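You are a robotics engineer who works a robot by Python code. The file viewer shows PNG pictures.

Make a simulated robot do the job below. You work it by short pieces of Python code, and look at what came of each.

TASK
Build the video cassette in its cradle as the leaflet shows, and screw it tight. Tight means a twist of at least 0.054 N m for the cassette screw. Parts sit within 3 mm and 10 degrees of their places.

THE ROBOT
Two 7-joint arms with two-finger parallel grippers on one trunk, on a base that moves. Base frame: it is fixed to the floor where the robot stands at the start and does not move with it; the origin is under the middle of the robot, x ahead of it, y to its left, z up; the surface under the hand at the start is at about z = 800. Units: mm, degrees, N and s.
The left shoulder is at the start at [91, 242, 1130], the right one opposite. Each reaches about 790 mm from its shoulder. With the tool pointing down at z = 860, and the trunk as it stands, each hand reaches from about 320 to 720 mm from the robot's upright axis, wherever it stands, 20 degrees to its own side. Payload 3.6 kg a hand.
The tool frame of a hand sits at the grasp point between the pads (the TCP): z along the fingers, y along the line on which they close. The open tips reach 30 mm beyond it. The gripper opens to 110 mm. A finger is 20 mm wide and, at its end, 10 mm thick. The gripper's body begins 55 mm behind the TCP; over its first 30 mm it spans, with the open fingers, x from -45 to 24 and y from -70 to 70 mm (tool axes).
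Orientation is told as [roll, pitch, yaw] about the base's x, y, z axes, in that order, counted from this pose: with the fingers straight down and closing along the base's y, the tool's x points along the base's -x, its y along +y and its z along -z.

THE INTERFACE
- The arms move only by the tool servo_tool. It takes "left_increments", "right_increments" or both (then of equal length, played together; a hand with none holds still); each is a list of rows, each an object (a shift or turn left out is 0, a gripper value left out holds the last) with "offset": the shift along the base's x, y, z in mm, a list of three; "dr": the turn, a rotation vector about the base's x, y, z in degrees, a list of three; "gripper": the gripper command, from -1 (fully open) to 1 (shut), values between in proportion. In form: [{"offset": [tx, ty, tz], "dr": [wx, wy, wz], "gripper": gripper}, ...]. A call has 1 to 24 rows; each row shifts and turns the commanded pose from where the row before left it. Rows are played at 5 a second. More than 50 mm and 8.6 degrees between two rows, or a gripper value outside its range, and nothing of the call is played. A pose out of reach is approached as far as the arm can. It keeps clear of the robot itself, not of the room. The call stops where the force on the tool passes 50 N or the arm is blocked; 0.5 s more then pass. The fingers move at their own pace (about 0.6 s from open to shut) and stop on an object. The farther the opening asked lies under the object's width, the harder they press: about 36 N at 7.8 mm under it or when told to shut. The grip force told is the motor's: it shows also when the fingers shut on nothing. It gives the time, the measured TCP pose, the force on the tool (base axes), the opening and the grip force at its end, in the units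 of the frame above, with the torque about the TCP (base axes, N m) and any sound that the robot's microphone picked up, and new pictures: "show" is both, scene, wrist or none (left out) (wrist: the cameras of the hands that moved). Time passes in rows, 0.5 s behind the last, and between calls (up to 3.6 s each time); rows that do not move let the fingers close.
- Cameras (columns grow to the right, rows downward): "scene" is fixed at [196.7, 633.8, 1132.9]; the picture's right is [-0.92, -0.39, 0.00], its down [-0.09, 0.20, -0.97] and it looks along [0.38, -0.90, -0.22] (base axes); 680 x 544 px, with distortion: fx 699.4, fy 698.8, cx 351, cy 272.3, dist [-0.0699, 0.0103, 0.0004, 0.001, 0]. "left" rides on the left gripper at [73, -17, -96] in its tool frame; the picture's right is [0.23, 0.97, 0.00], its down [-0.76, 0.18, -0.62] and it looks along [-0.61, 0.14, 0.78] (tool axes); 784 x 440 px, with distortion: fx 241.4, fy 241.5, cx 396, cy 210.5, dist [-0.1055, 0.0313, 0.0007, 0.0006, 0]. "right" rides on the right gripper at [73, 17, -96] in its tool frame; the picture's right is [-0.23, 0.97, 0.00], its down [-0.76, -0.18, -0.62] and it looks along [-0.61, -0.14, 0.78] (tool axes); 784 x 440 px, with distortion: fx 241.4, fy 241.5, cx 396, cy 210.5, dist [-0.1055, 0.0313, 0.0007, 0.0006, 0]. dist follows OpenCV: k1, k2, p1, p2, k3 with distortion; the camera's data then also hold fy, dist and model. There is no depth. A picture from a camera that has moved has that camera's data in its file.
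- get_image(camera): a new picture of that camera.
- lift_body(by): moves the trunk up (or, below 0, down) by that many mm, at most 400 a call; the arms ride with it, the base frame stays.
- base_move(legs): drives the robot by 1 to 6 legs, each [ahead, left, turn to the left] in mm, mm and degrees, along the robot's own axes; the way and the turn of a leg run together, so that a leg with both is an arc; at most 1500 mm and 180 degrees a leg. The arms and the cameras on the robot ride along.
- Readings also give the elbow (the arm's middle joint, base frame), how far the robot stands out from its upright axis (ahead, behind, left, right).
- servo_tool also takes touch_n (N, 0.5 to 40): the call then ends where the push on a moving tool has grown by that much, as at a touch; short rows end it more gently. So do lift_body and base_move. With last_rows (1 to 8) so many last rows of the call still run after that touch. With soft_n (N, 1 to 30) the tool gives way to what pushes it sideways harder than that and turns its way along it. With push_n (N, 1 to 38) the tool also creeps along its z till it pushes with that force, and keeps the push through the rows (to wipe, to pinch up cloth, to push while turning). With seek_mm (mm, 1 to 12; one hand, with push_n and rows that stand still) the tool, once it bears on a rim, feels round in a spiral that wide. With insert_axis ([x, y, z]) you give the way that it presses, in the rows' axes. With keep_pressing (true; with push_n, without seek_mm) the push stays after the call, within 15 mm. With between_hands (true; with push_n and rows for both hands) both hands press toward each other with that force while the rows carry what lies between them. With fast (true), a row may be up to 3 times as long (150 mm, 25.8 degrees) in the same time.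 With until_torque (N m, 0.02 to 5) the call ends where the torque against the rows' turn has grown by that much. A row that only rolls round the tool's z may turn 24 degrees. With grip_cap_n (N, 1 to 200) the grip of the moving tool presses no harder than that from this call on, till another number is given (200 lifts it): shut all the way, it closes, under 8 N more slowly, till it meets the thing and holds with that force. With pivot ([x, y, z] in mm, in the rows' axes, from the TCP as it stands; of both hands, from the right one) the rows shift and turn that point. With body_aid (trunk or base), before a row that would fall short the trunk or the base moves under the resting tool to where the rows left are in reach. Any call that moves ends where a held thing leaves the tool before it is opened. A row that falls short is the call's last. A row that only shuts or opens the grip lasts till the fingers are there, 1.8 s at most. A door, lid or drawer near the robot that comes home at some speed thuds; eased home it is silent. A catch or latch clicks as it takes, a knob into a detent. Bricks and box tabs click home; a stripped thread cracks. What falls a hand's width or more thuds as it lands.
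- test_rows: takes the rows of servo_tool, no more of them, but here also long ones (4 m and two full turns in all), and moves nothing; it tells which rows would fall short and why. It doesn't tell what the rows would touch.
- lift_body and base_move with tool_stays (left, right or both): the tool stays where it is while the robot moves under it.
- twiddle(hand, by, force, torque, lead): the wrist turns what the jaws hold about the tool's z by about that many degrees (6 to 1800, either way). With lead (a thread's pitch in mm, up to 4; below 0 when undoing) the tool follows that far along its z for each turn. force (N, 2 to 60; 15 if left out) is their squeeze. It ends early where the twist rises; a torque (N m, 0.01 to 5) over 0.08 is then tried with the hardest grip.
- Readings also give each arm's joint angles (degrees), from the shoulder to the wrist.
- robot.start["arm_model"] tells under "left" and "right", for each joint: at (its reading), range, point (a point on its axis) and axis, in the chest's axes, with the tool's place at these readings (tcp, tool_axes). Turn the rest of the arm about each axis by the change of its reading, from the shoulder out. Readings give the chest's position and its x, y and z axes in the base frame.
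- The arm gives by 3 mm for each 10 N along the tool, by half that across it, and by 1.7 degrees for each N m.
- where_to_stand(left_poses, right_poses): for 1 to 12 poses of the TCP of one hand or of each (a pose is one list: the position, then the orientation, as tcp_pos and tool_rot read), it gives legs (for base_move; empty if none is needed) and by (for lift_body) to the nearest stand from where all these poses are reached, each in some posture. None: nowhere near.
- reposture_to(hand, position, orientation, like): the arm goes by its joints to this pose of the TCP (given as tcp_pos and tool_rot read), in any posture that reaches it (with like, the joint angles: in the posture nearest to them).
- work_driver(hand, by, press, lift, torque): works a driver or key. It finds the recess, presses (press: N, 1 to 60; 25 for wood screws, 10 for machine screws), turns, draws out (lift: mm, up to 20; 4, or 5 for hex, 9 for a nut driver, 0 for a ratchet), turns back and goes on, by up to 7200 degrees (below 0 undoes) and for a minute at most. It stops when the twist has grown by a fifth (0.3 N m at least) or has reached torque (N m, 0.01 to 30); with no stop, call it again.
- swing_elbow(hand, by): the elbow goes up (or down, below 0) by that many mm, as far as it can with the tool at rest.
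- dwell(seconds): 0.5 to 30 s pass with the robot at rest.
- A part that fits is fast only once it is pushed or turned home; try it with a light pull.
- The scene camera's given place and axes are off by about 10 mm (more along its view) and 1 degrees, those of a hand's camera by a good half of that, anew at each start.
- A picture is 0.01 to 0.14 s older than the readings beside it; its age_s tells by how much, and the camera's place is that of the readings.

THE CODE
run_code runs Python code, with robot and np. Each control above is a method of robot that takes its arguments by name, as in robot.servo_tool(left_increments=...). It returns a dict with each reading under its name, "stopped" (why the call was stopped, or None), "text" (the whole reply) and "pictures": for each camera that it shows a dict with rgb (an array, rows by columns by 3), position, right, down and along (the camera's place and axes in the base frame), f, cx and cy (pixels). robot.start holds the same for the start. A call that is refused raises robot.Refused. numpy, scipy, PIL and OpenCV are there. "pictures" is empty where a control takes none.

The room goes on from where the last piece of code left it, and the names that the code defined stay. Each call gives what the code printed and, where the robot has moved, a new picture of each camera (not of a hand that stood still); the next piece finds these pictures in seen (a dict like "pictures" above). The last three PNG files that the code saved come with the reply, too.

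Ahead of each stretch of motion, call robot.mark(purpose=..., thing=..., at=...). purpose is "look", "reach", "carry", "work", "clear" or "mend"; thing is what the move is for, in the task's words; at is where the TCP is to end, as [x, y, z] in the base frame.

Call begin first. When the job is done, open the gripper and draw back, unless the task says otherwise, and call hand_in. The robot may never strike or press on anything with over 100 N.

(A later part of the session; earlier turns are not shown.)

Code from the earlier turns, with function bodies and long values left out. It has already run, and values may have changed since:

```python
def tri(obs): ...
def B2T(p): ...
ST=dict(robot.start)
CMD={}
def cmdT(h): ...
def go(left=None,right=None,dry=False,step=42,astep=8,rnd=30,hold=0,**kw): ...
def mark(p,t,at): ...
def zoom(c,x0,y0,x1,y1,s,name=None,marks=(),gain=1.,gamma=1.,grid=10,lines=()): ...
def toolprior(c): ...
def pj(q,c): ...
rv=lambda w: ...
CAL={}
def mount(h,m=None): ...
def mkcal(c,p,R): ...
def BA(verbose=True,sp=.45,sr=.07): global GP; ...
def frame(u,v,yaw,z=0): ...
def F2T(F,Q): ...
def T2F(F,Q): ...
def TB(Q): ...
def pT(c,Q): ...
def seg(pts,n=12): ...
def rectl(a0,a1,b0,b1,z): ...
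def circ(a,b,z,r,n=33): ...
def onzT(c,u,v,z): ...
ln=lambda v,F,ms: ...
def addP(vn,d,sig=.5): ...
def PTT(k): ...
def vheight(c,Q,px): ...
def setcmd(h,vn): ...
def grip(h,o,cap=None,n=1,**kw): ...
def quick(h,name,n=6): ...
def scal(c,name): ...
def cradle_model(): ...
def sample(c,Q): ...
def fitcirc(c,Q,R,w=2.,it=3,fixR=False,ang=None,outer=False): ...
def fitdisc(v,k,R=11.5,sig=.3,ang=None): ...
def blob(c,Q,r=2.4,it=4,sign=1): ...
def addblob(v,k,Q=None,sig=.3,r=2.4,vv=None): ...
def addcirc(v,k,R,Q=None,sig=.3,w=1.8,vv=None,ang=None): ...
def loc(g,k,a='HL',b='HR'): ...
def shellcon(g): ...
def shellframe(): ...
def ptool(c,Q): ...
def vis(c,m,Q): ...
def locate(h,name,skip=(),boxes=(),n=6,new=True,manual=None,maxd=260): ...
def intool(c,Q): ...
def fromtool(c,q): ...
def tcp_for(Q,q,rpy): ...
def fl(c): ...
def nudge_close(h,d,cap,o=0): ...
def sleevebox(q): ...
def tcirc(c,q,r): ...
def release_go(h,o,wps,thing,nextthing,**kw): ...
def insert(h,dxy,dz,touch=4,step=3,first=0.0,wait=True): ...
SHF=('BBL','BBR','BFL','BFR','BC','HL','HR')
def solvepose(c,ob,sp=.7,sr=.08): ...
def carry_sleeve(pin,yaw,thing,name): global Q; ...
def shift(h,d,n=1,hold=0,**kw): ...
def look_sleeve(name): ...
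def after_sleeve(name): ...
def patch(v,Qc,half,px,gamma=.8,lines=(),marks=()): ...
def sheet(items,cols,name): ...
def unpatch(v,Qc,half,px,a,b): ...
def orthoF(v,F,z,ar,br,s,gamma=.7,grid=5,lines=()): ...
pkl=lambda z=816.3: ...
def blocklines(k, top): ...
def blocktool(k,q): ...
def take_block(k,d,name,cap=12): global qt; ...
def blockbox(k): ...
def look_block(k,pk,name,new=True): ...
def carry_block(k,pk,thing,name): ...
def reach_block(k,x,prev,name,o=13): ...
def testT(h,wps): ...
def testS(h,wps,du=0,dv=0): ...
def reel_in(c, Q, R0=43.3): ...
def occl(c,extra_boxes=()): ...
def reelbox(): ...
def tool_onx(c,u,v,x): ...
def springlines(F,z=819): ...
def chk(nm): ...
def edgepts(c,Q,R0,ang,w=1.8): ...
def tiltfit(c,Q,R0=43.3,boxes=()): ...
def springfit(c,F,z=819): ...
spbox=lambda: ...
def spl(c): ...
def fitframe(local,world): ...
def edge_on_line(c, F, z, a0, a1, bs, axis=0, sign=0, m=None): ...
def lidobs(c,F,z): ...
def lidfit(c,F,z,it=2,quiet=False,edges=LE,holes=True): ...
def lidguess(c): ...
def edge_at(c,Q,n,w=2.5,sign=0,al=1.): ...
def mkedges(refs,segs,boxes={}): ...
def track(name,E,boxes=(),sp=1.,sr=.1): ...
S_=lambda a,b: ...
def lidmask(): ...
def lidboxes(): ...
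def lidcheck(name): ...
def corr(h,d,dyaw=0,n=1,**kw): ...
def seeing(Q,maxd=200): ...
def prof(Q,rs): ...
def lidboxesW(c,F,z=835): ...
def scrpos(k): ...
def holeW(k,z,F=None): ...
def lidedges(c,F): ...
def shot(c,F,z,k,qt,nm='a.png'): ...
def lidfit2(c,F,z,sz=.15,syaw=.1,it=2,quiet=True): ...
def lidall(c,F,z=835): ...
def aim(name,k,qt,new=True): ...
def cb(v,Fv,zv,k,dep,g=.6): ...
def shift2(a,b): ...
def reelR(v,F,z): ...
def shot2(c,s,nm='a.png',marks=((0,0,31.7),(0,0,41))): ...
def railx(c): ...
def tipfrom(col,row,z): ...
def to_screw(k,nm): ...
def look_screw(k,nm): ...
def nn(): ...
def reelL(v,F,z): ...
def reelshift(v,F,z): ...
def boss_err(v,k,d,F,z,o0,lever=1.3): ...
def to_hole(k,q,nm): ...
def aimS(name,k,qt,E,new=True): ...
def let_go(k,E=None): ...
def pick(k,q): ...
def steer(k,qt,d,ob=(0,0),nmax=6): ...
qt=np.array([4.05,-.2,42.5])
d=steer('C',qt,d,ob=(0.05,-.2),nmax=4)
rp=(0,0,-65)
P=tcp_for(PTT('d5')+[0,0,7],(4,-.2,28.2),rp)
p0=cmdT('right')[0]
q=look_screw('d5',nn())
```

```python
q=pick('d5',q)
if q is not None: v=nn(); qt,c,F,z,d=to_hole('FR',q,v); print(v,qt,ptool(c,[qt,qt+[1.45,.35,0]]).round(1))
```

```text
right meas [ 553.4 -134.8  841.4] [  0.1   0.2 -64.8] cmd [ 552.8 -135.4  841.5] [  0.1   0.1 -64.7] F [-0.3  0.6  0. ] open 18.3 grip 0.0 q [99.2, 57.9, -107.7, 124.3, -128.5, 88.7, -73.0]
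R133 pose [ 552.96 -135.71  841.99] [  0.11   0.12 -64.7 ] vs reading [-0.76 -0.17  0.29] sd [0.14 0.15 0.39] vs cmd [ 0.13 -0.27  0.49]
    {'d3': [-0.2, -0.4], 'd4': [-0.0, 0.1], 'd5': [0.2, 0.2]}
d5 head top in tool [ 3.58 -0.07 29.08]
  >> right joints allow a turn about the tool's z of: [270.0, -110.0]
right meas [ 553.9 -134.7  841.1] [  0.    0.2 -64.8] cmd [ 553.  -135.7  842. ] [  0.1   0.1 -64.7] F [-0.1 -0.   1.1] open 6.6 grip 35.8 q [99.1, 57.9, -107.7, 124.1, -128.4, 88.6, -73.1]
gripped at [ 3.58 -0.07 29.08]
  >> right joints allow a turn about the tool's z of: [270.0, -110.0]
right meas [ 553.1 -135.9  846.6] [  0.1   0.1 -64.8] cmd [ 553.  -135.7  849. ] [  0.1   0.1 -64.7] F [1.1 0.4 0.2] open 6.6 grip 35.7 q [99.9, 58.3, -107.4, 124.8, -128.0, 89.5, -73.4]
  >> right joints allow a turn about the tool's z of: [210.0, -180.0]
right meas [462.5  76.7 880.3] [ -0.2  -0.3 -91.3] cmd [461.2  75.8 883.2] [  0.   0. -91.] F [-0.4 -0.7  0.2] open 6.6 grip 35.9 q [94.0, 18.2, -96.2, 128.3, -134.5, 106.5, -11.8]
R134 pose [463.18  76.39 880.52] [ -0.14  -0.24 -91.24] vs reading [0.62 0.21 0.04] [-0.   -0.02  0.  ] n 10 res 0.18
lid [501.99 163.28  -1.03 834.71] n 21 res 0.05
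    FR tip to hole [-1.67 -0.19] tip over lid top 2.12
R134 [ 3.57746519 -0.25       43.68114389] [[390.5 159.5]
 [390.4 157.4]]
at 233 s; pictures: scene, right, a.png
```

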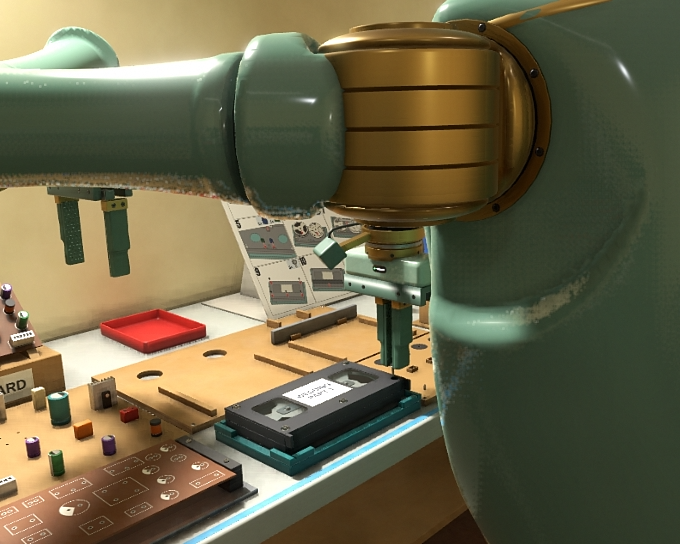

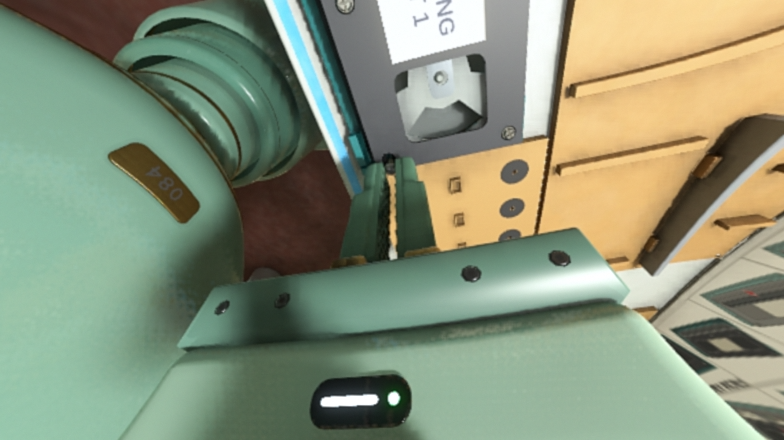

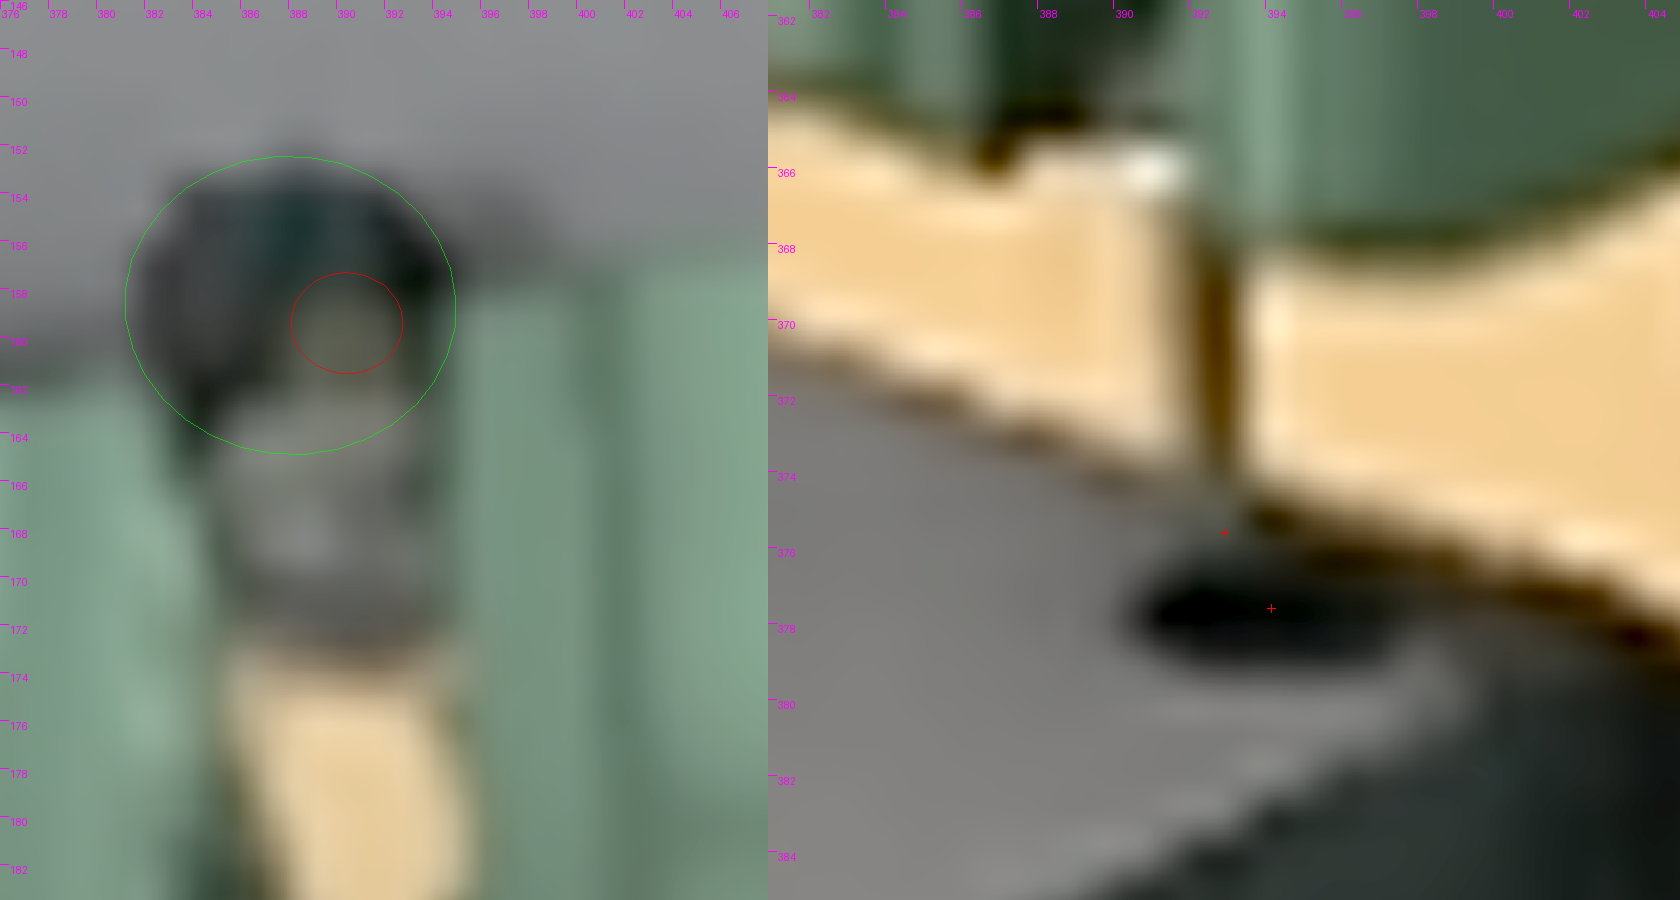

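```python
qt=np.array([3.5,-.35,43.6]); c,F,z,d=aim('R134','FR',qt,new=False)
d=steer('FR',qt,d,ob=(0.05,-.2),nmax=5); print(d)
```

```text
R134 pose [463.18  76.39 880.52] [ -0.14  -0.24 -91.24] vs reading [0.62 0.21 0.04] [-0.   -0.02  0.  ] n 10 res 0.18
lid [501.99 163.28  -1.03 834.71] n 21 res 0.05
    FR tip to hole [-1.57 -0.11] tip over lid top 2.21
right meas [460.3  75.  878.1] [ -0.2  -0.3 -91.2] cmd [461.9  76.1 876.3] [ -0.1  -0.2 -91.2] F [ 0.2  0.6 -0.3] open 6.6 grip 36.2 q [93.7, 18.3, -96.6, 128.7, -135.0, 106.3, -11.6]
R135 pose [461.24  75.29 878.09] [ -0.13  -0.17 -91.1 ] vs reading [0.27 0.01 0.11] [-0.   -0.01 -0.  ] n 9 res 0.16
lid [501.68 163.35  -1.07 834.75] n 21 res 0.07
    FR tip to hole [0.   1.02] tip over lid top -0.26
right meas [461.5  76.  875.5] [ -0.2  -0.3 -91.2] cmd [461.3  76.  876.4] [ -0.1  -0.2 -91.1] F [-0.3 -0.6 -0.5] open 6.6 grip 35.7 q [93.5, 18.2, -96.8, 128.4, -135.1, 106.1, -11.5]
R136 pose [461.65  76.33 876.2 ] [ -0.14  -0.24 -91.17] vs reading [-0.07  0.19 -0.08] [0.01 0.01 0.01] n 9 res 0.16
lid [501.76 163.45  -1.03 834.76] n 21 res 0.06
    FR tip to hole [-0.26  0.11] tip over lid top -2.17
right meas [460.8  75.2 868.4] [ -0.2  -0.3 -91.2] cmd [461.5  76.3 873.9] [ -0.1  -0.2 -91.2] F [-0.9 -0.1  0. ] open 6.6 grip 35.9 q [92.7, 18.1, -97.7, 128.1, -136.1, 105.5, -11.3]
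R137 pose [460.93  75.9  869.09] [ -0.19  -0.22 -91.13] vs reading [ 0.23  0.52 -0.03] [ 0.01 -0.    0.02] n 8 res 0.17
lid [501.53 163.03  -1.07 834.76] n 19 res 0.04
    FR tip to hole [0.21 0.13] tip over lid top -9.28
  >> right joints allow a turn about the tool's z of: [200.0, -180.0]
right meas [460.4  77.2 868.3] [ -0.1  -0.3 -91.2] cmd [460.9  75.9 868.2] [ -0.2  -0.2 -91.1] F [ 0.3 -0.2  0.8] open 6.6 grip 35.8 q [92.6, 18.1, -97.9, 128.1, -136.3, 105.4, -11.1]
R138 pose [460.47  76.26 868.23] [-8.000e-02 -2.800e-01 -9.117e+01] vs reading [-0.04  0.28 -0.09] [0.01 0.01 0.01] n 8 res 0.18
lid [501.33 163.4   -1.06 834.82] n 19 res 0.06
    FR tip to hole [0.39 0.18] tip over lid top -10.21
[ 0.38820059  0.17984528 10.20708021]
at 237 s; pictures: scene, right
```

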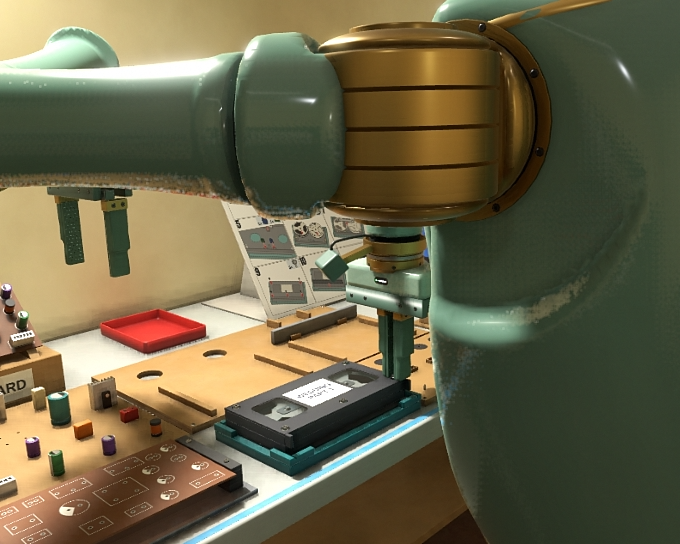

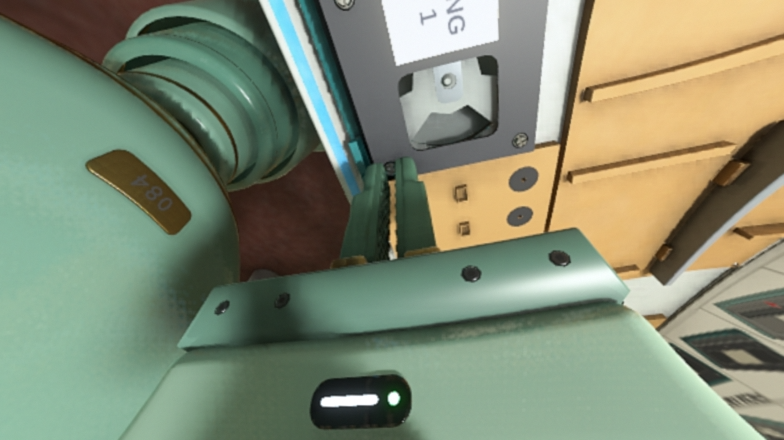

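```python
LF=let_go('FR')
for zz in(850,940,995):
    print(zz,[(v,d,a,b) for v,d,a,b in seeing(np.array([613,-205,zz]),700)])
print(PTT('hb1'),PTT('hb2'))
```

```text
right meas [459.9  77.5 869.3] [ -0.2  -0.3 -91.2] cmd [460.5  76.3 869.2] [ -0.1  -0.3 -91.2] F [-1.1  1.2 -0.4] open 18.2 grip 0.0 q [92.8, 18.1, -97.7, 128.1, -136.0, 105.5, -11.3]
R139 pose [461.01  76.58 869.84] [ -0.14  -0.24 -91.17] vs reading [-0.02  0.08 -0.03] [0. 0. 0.] n 9 res 0.18
lid [501.46 163.6   -1.11 834.76] n 20 res 0.05
    FR tip to hole [-0.04  0.07] tip over lid top -8.53
850 [('L0', 623, 51, 131), ('L1', 569, 46, 115), ('R0', 460, 41, 163), ('R1', 433, 36, 157), ('R3', 310, 47, 104), ('R7', 529, 77, 113), ('R8', 525, 78, 113)]
940 [('L1', 512, 54, 115), ('R0', 397, 49, 163), ('R1', 365, 45, 157)]
995 [('L1', 482, 59, 115)]
[ 638.92431328 -185.26521101  799.48227985] [ 592.1881993  -185.22513335  798.36397483]
at 238 s; pictures: scene, right, b.png
```

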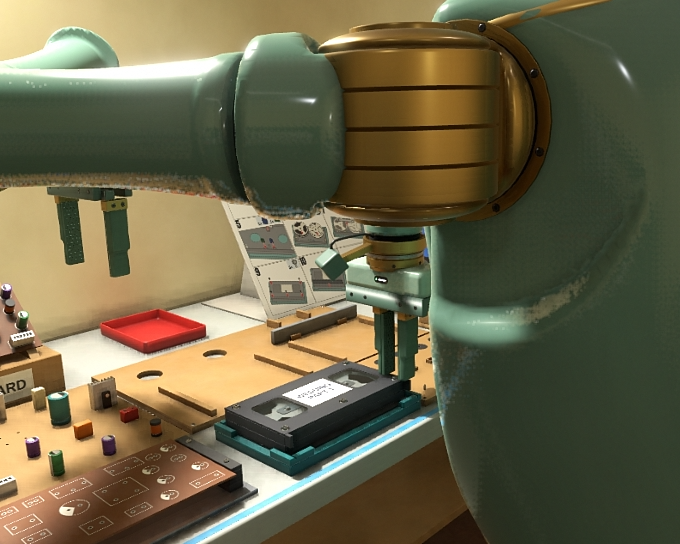

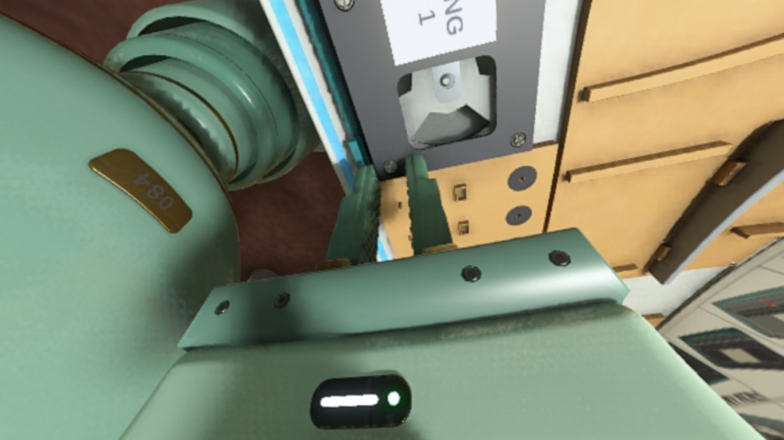

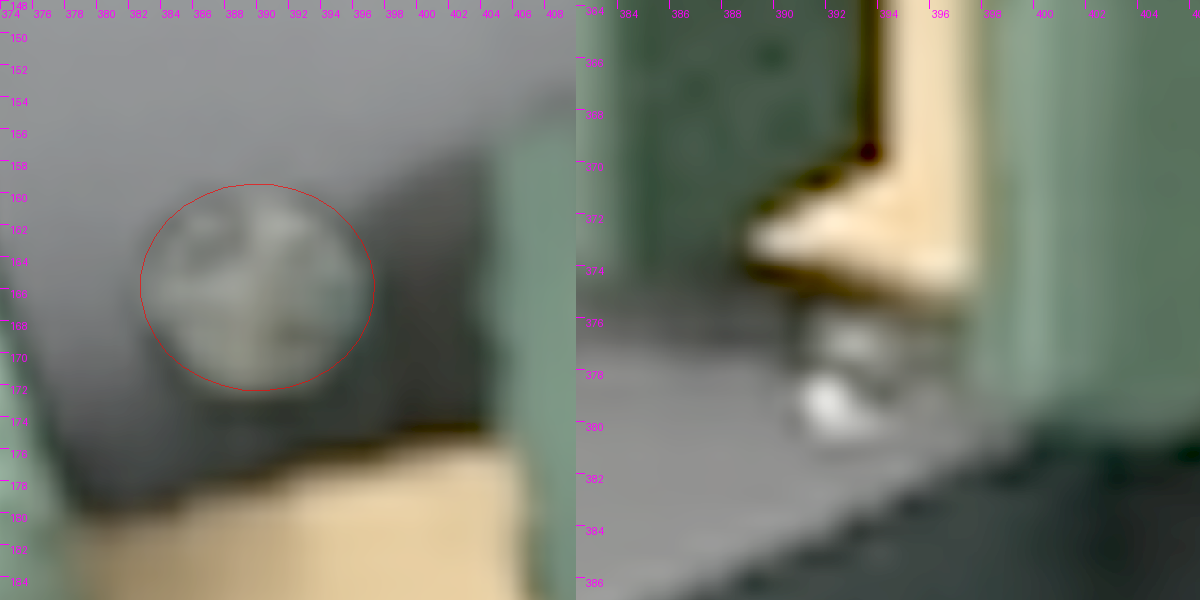

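```python
DL=[circ(613,-205,897,14),circ(613,-205,1003,14),np.array([[613,-205,800],[613,-205,1010.]]),rectl(592,639,-232,-185,876)]
sheet([patch(v,np.array([613,-205,900.]),150,520,gamma=.8,lines=DL) for v in ['L0','L1','R0','R1','R3','S0']],3,'a.png')
sheet([patch(v,np.array([613,-205,900.]),150,520,gamma=.8) for v in ['L0','L1','R0','R1','R3','S0']],3,'b.png')
```

```text
at 238 s; pictures: a.png, b.png
```

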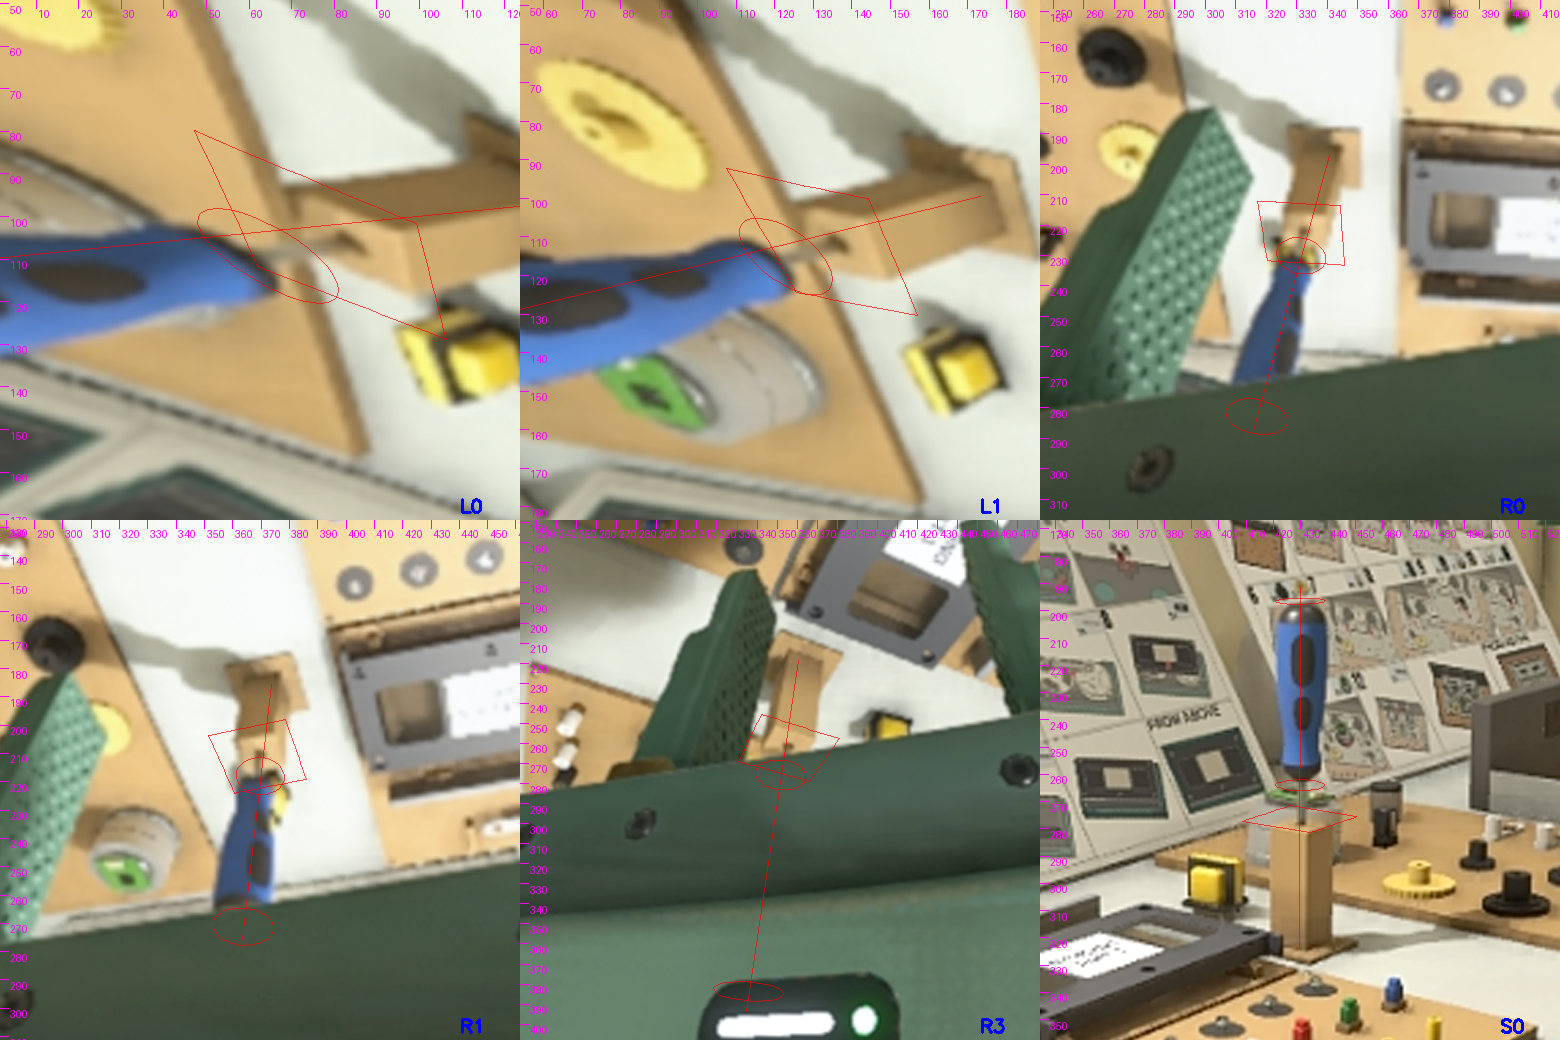

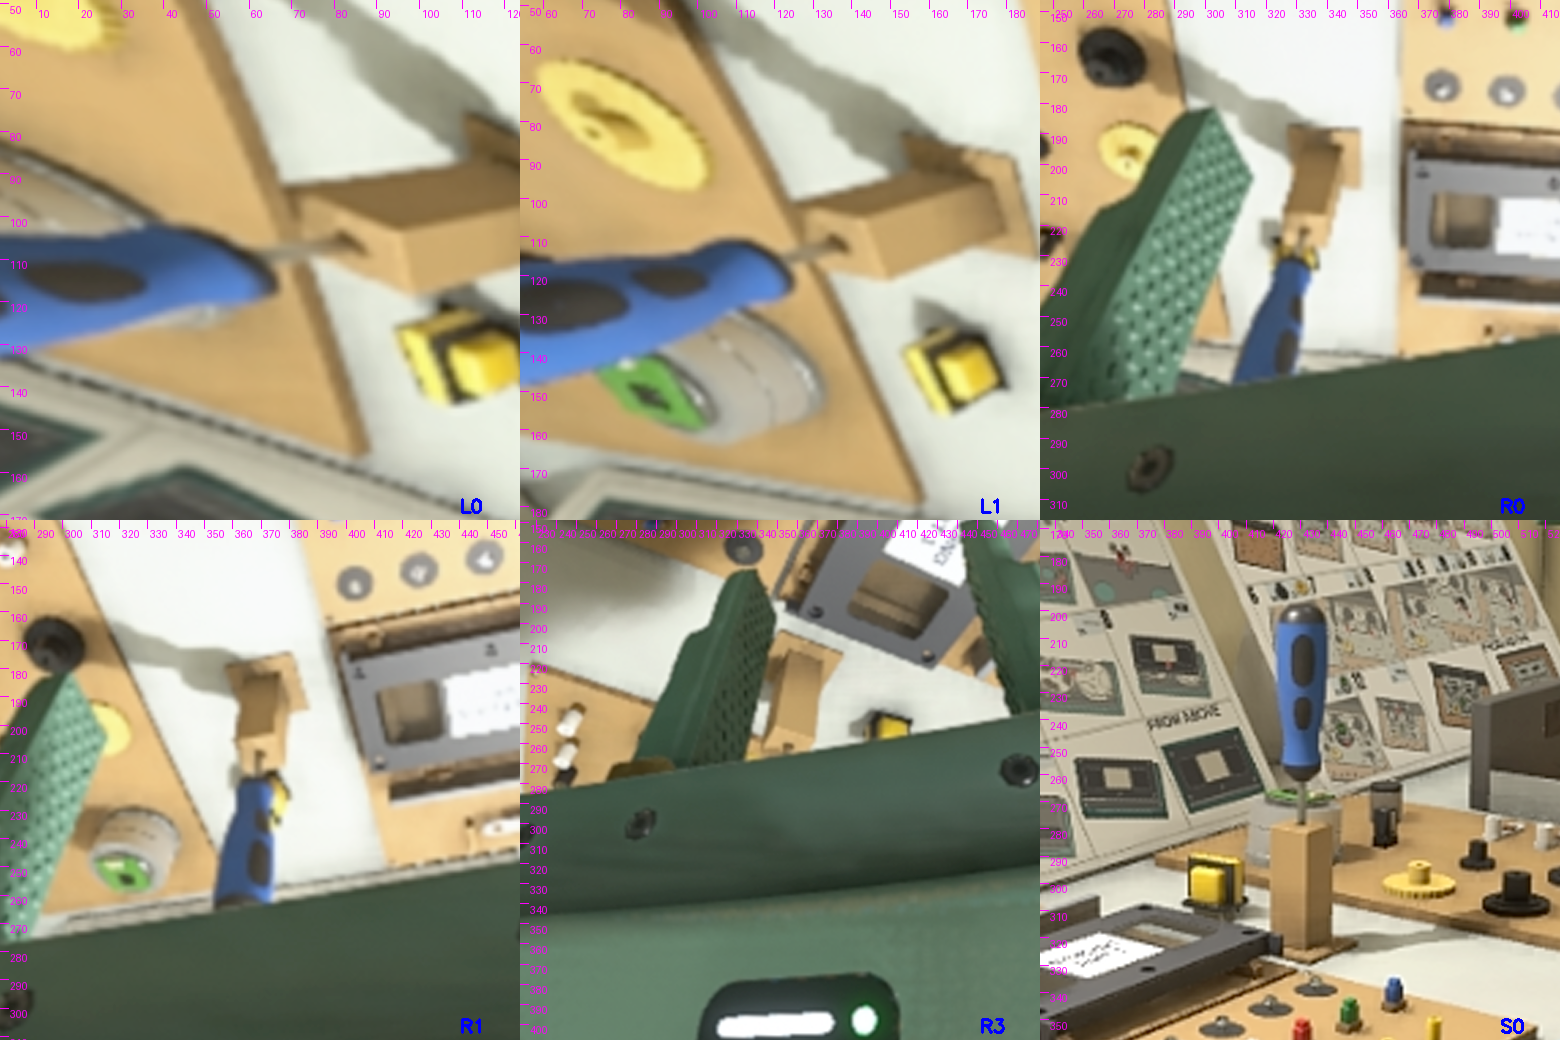

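```python
X,e=tri([(CAL['S0'],427,278.5),(CAL['R0'],332.3,222),(CAL['R1'],365.8,210),(CAL['R3'],351.3,252.5)]); print(B2T(X).round(1),e)
X,e=tri([(CAL['S0'],427,278.5),(CAL['R0'],332.3,222),(CAL['R1'],365.8,210),(CAL['R3'],351.3,252.5),(CAL['L1'],135.5,112),(CAL['L0'],81.5,106.5)]); print(B2T(X).round(1),e)
zoom(CAL['S0'],400,185,455,335,7,'a.png',gamma=.9,marks=pT(CAL['S0'],[[613,-205,z] for z in range(800,1011,10)]))
print(ST['right_torque'],B2T(ST['left_elbow']),B2T(ST['right_elbow']),B2T(ST['chest position']),ST['stands out'])
W=[((462,72,900),None,50),((540,-70,1040),(0,0,-85),50),((613,-205,1052),(0,0,-80),50),((613,-205,1042),(0,0,-80),50)]
go(right=W,dry=True)
print(testT('right',[((613,-205,1042),(0,0,-80)),((613,-205,972),(0,0,-80)),((613,-205,1062),(0,0,-80)),((538,79,1050),(0,0,-80)),((538,79,1012),(0,0,-80))]))
```

```text
[ 614.1 -208.2  870.5] [array([3.4, 1.4]), array([ 0.2, -1.6]), array([ 3.5, -1.1]), array([3.3, 6.9])]
[ 614.6 -208.7  871.6] [array([3.3, 0.6]), array([-0.1, -1. ]), array([ 3.3, -0.4]), array([3.4, 8. ]), array([ 1.2, -0.7]), array([ 2.6, -0.8])]
[0.03, 0.0, 0.0] [ 521.61911028  483.32857746 1135.4       ] [ 532.43513055 -200.98405848 1081.2       ] [ 216.59053028  109.75879097 1135.1       ] [645.0, 281.0, 448.0, 376.0]
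11 rows every row is in reach
every row is in reach
at 238 s; pictures: scene, a.png
```

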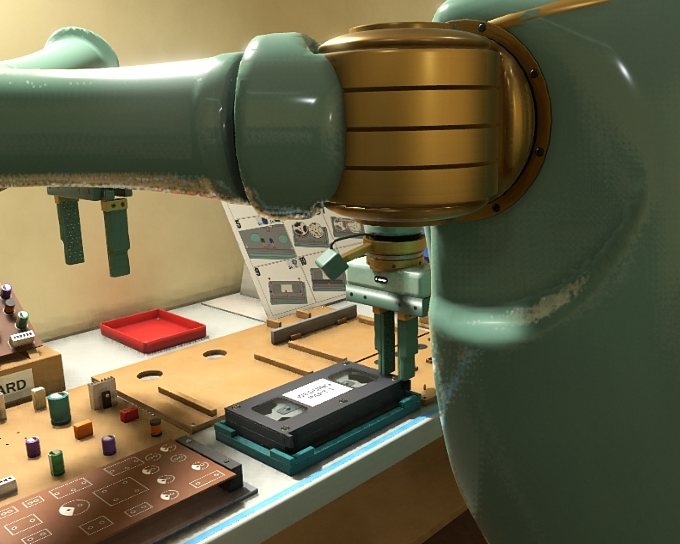

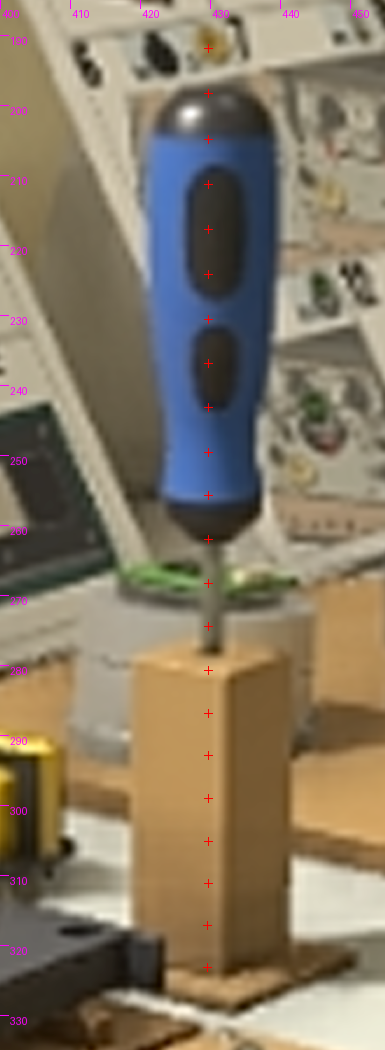

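```python
mark('reach','screwdriver',(612.5,-205.7,972))
W=[((461,75,900),None,48),((540,-70,1042),(0,0,-85),48),((612.5,-205.7,1050),(0,0,-82),48),((612.5,-205.7,1040),(0,0,-82),48)]
go(right=W,step=36,rnd=25)
c=quick('right','R140',n=10); print(B2T(c['P']).round(1))
DL=[circ(612.5,-205.7,990,14.4),circ(612.5,-205.7,955,14.4),circ(612.5,-205.7,905,10.5),np.array([[612.5,-205.7,800],[612.5,-205.7,1001.]]),rectl(599.5,625.5,-218.7,-192.7,873)]
zoom(c,320,60,470,230,6,'a.png',gamma=.8,lines=[pT(c,l) for l in DL])
```

```text
>> right joints allow a turn about the tool's z of: [290.0, -80.0]
right meas [ 614.4 -206.6 1042.6] [  0.1   0.2 -82. ] cmd [ 612.5 -205.7 1040. ] [  0.   0. -82.] F [0.1 0.4 0.5] open 48.2 grip 0.0 q [123.3, 62.3, -98.6, 108.4, -117.5, 119.4, -92.2]
[ 613.9 -208.  1043. ]
at 241 s; pictures: scene, right, a.png
```

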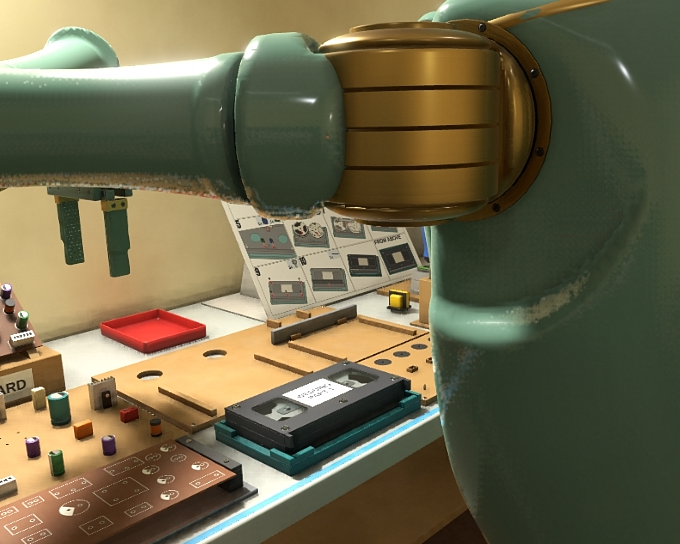

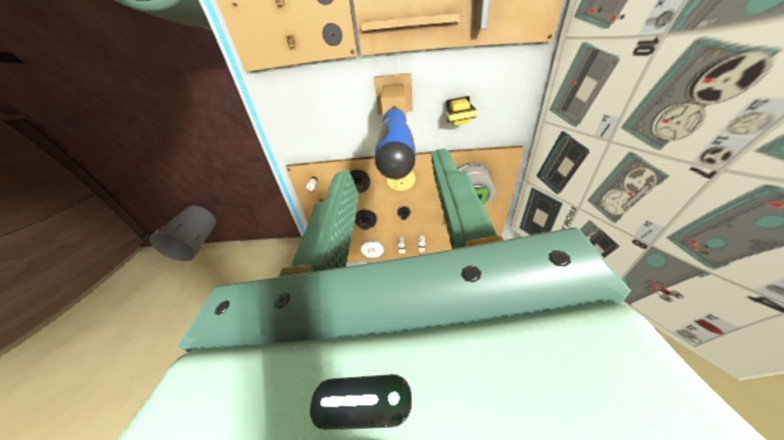

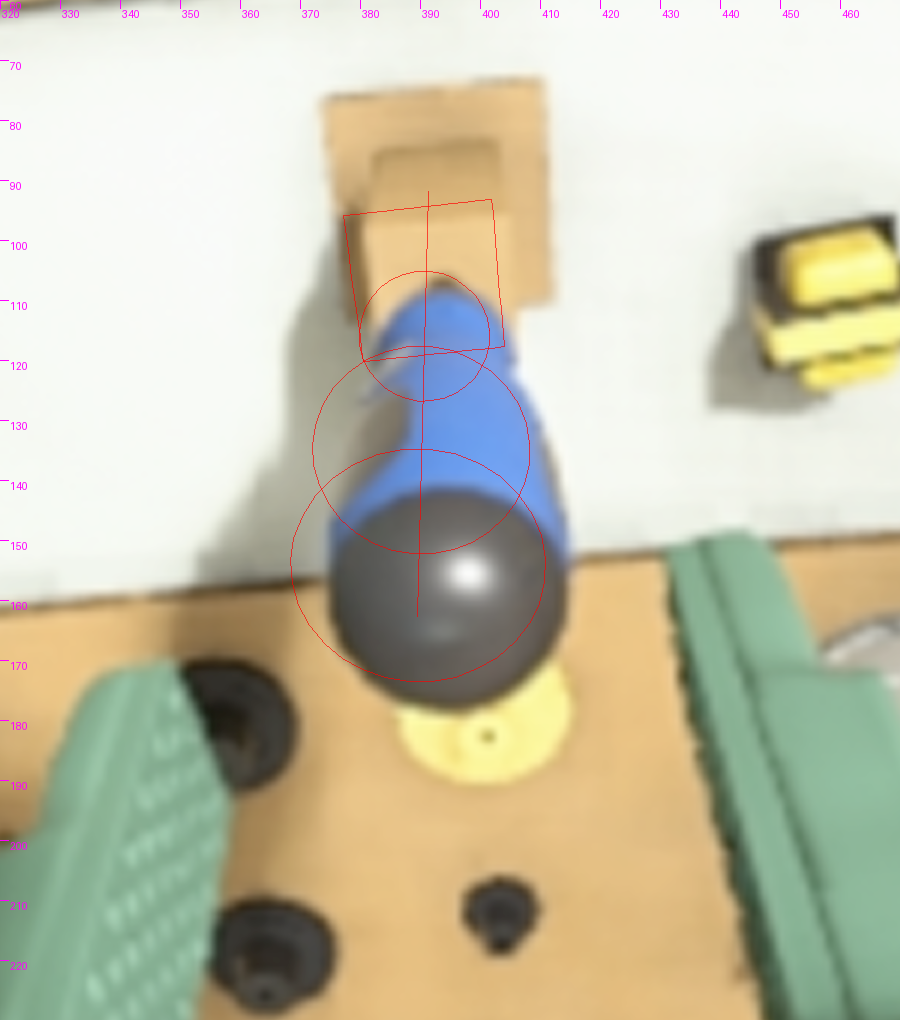

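```python
c=locate('right','R140',skip=SHF,new=False,maxd=420); S0=CAL['S0']
X,e=tri([(c,394.7,159.4),(S0,430.3,203.3)]); Dt=B2T(X); print('cap',Dt.round(1),e,'on z992',onzT(c,394.7,159.4,992).round(1))
X,e=tri([(c,393.6,109.3),(S0,430.3,278.2)]); Dh=B2T(X); print('hole',Dh.round(1),e,onzT(c,393.6,109.3,873).round(1))
X,e=tri([(c,394.2,118.8),(S0,430.3,255.3)]); Dl=B2T(X); print('low rim',Dl.round(1),e,onzT(c,394.2,118.8,909).round(1))
for p in((380.4,97),(405.2,95.3),(381.7,86),(403.3,84.5),(373.3,75.8),(410.3,72.7),(412.2,110.2)): print(p,onzT(c,*p,873).round(1),onzT(c,*p,802.5).round(1))
DL=[circ(Dt[0],Dt[1],Dt[2],13.7),circ(Dl[0],Dl[1],Dl[2],10.5),circ(Dh[0],Dh[1],Dh[2],3.)]
zoom(c,360,65,430,185,9,'a.png',gamma=1.3,lines=[pT(c,l) for l in DL])
```

```text
R140 pose [ 613.98 -208.03 1043.01] [  0.11   0.22 -81.97] vs reading [ 0.05 -0.06 -0.01] sd [0.42 0.38 0.5 ] vs cmd [ 1.48 -2.33  3.01]
    {'d5': [0.0, 0.0]}
cap [ 615.3 -208.7  991.7] [array([-0.4,  0.5]), array([-0.3,  0.1])] on z992 [ 615.7 -208.3  992. ]
hole [ 614.9 -208.6  873. ] [array([-0.2,  0.2]), array([-0.2,  0. ])] [ 615.1 -208.4  873. ]
low rim [ 615.  -207.6  910. ] [array([-0.7,  0.7]), array([-0.6,  0.1])] [ 615.8 -207.3  909. ]
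(380.4, 97) [ 602.7 -194.2  873. ] [ 597.5 -210.1  802.5]
(405.2, 95.3) [ 628.7 -195.2  873. ] [ 630.3 -211.4  802.5]
(381.7, 86) [ 605.5 -183.5  873. ] [ 601.  -196.6  802.5]
(403.3, 84.5) [ 627.6 -184.4  873. ] [ 629.  -197.7  802.5]
(373.3, 75.8) [ 598.4 -172.9  873. ] [ 592.  -183.3  802.5]
(410.3, 72.7) [ 635.5 -173.9  873. ] [ 638.9 -184.6  802.5]
(412.2, 110.2) [ 635.  -211.4  873. ] [ 638.3 -231.9  802.5]
at 241 s; pictures: a.png
```

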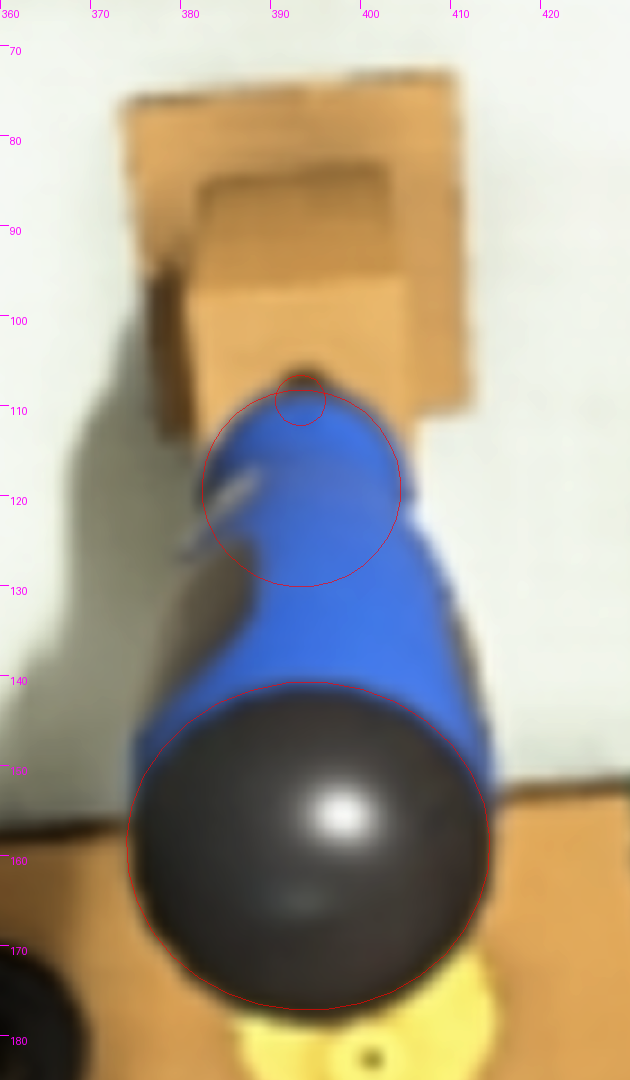

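```python
DA=np.array([615.5,-208.3])
go(right=[((DA[0]+.2,DA[1],1025),(0,0,-82),48),((DA[0]+.2,DA[1],974),(0,0,-82),44)],step=20)
def capfit(c,z=991.8,R=13.6):
    Q0=np.r_[DA,z]; m=occl(c); ang=np.arange(0,360,6.); ok=vis(c,m,circ(*Q0,R+1,61)[:60])
    return Q0
c=locate('right','R141',skip=SHF,maxd=420)
print(intool(c,np.r_[DA,991.8]).round(2),intool(c,np.r_[DA,873]).round(2))
DL=[circ(*DA,991.8,13.6),circ(*DA,955,13.9),circ(*DA,909,10.6),rectl(602.5,628.5,-220.7,-194.7,873)]
zoom(c,330,70,460,260,5,'a.png',gamma=1.,lines=[pT(c,l) for l in DL])
```

```text
>> right joints allow a turn about the tool's z of: [280.0, -90.0]
right meas [ 612.9 -205.8  971.1] [  0.2  -0.2 -82.2] cmd [ 615.7 -208.3  974. ] [  0.   0. -82.] F [-0.2 -1.  -0.2] open 44.5 grip 0.0 q [113.5, 63.7, -99.2, 111.7, -119.7, 108.9, -85.3]
R141 pose [ 613.16 -206.92  971.02] [  0.2   -0.21 -82.15] vs reading [ 0.11 -0.48 -0.01] sd [0.36 0.31 0.49] vs cmd [-2.54  1.38 -2.98]
    {'d5': [0.0, 0.1]}
[ -1.76   2.2  -20.77] [-1.32  1.79 98.03]
at 242 s; pictures: scene, right, a.png
```

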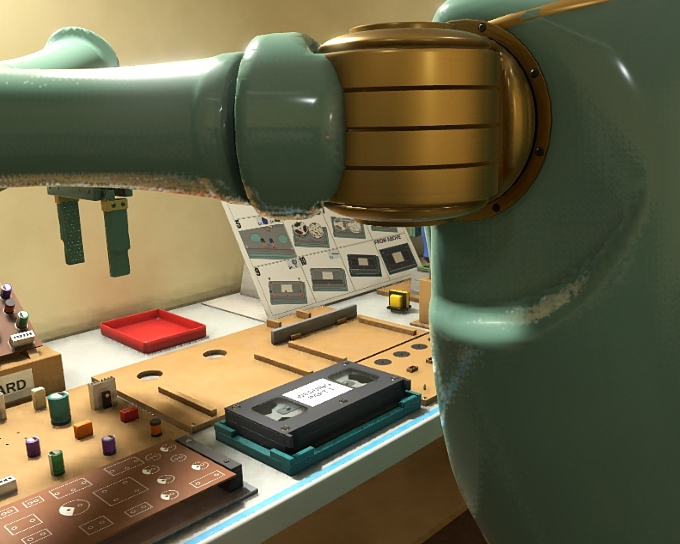

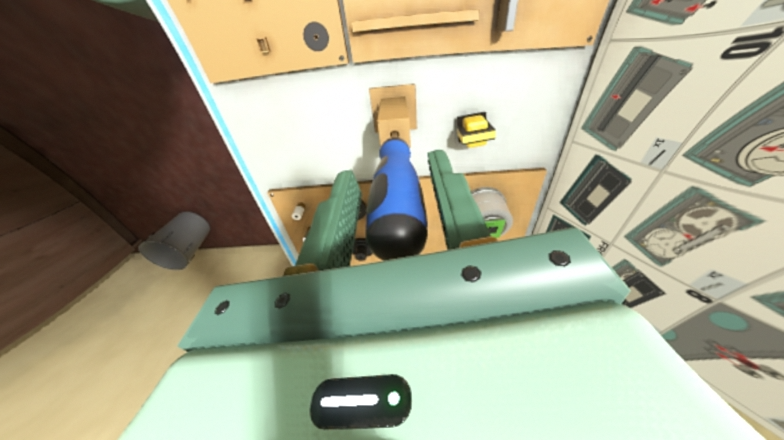

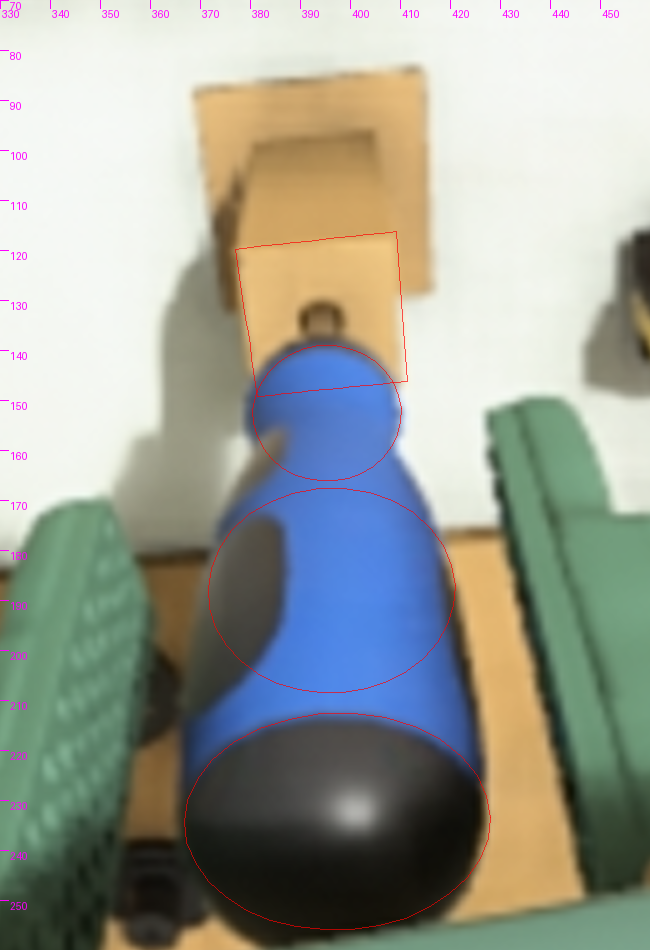

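```python
dd=B2T(CMD['right'][1]@np.array([-1.7,1.95,0]))*.75
corr('right',(dd[0],dd[1],0))
def dlook(nm):
    c=locate('right',nm,skip=SHF,maxd=420)
    Q,R,e,fr=fitcirc(c,np.r_[DA,991.6],13.4,1.5,ang=np.arange(0,181,5.)-B2T([0,0,0])[0]+8,fixR=False)
    print('cap',Q.round(2),round(R,2),round(e,2),'tool',intool(c,Q).round(2),'hole',intool(c,np.r_[DA,873]).round(2))
    zoom(c,330,70,460,260,5,'a.png',gamma=1.,lines=[pT(c,l) for l in DL]+[(tcirc(c,[0,-.2,-20.7],13.4),(0,255,0,200)),(tcirc(c,[0,-.2,62],10.8),(0,255,0,200))]); return c,Q
c,Q=dlook('R142')
```

```text
right meas [ 614.9 -207.   971. ] [  0.2  -0.2 -82.2] cmd [ 614.8 -208.   971. ] [  0.2  -0.2 -82.2] F [-0.4 -0.7 -0.4] open 44.5 grip 0.0 q [113.4, 63.6, -99.2, 111.4, -119.7, 108.8, -85.5]
R142 pose [ 614.76 -207.74  970.58] [  0.17  -0.17 -82.15] vs reading [ 0.13 -0.24 -0.02] sd [0.36 0.31 0.49] vs cmd [-0.02  0.25 -0.43]
    {'d5': [0.0, 0.0]}
cap [ 615.35 -208.98  991.6 ] 13.74 0.17 tool [ -1.37   0.48 -21.01] hole [-0.36  0.37 97.59]
at 243 s; pictures: scene, a.png
```

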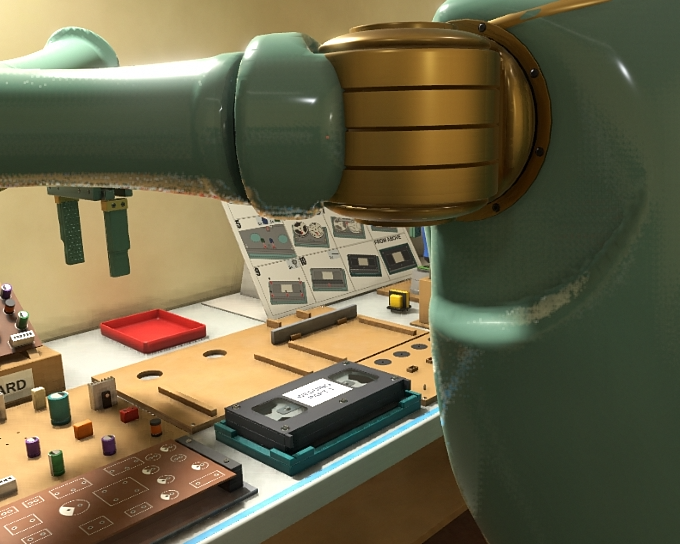

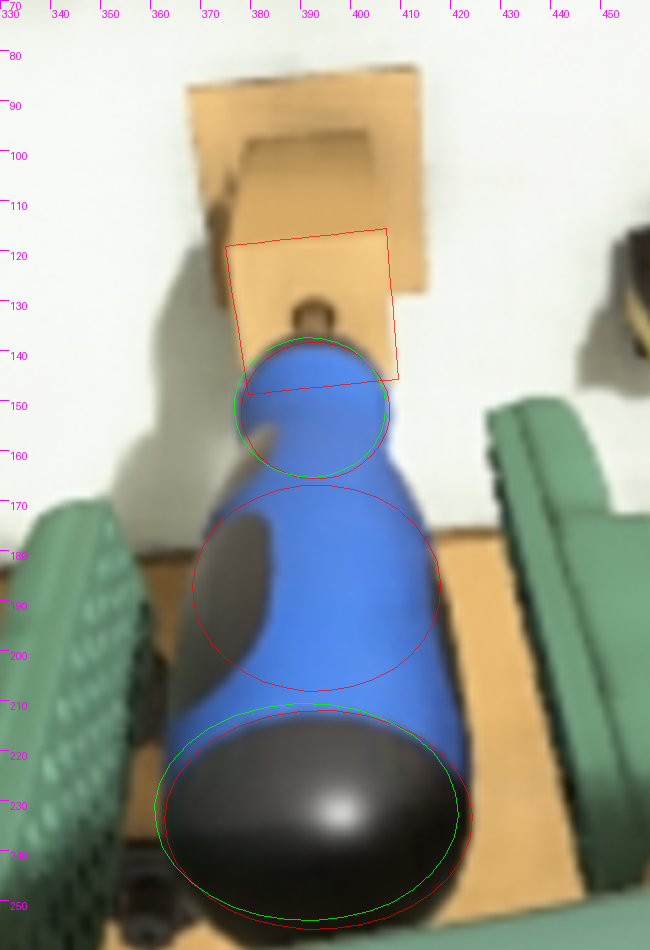

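```python
r=nudge_close('right',(0.5,-0.4,0),200)
c=locate('right','R143',skip=SHF,maxd=420); PD=B2T(c['P']).copy(); RD=cmdT('right')[1].copy(); print('grip pose',PD,RD)
zoom(c,330,70,460,260,4,'b.png',gamma=1.,lines=[pT(c,l) for l in DL])
mark('carry','screwdriver',(PD[0],PD[1],PD[2]+88))
r=corr('right',(0,0,88),n=5,touch_n=None) if False else go(right=[((PD[0],PD[1],PD[2]+88),None,None)],step=16)
c=locate('right','R144',skip=SHF,maxd=460)
zoom(c,370,85,420,155,13,'a.png',gamma=1.,marks=ptool(c,[[0,0,z] for z in(150,160,170,180)]))
```

```text
>> right joints allow a turn about the tool's z of: [280.0, -90.0]
right meas [ 616.9 -207.7  970.5] [  0.2  -0.2 -82.2] cmd [ 615.3 -208.1  970.6] [  0.2  -0.2 -82.1] F [ 0.  -1.  -0.1] open 26.6 grip 35.6 q [113.5, 63.5, -99.2, 111.1, -119.6, 108.9, -85.7]
R143 pose [ 615.94 -207.92  971.1 ] [  0.11  -0.14 -82.14] vs reading [-1.54 -0.36  0.22] sd [0.4  0.32 0.49] vs cmd [0.68 0.22 0.51]
    {'d5': [-0.4, 0.2]}
grip pose [ 615.94132986 -207.91922207  971.09721831] [  0.10917557  -0.14106345 -82.14134929]
  >> right joints allow a turn about the tool's z of: [290.0, -80.0]
right meas [ 617.7 -207.1 1056.7] [  0.2  -0.1 -82.1] cmd [ 615.9 -207.9 1059.1] [  0.1  -0.1 -82.1] F [ 0.4  1.  -0.8] open 26.6 grip 36.0 q [124.9, 61.4, -98.1, 107.1, -118.0, 122.4, -94.2]
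R144 pose [ 615.84 -208.16 1056.94] [  0.15  -0.09 -82.07] vs reading [-1.03 -0.58  0.11] sd [0.46 0.4  0.5 ] vs cmd [-0.1  -0.25 -2.16]
    {'d5': [-0.3, 0.2]}
at 245 s; pictures: scene, right, b.png, a.png
```

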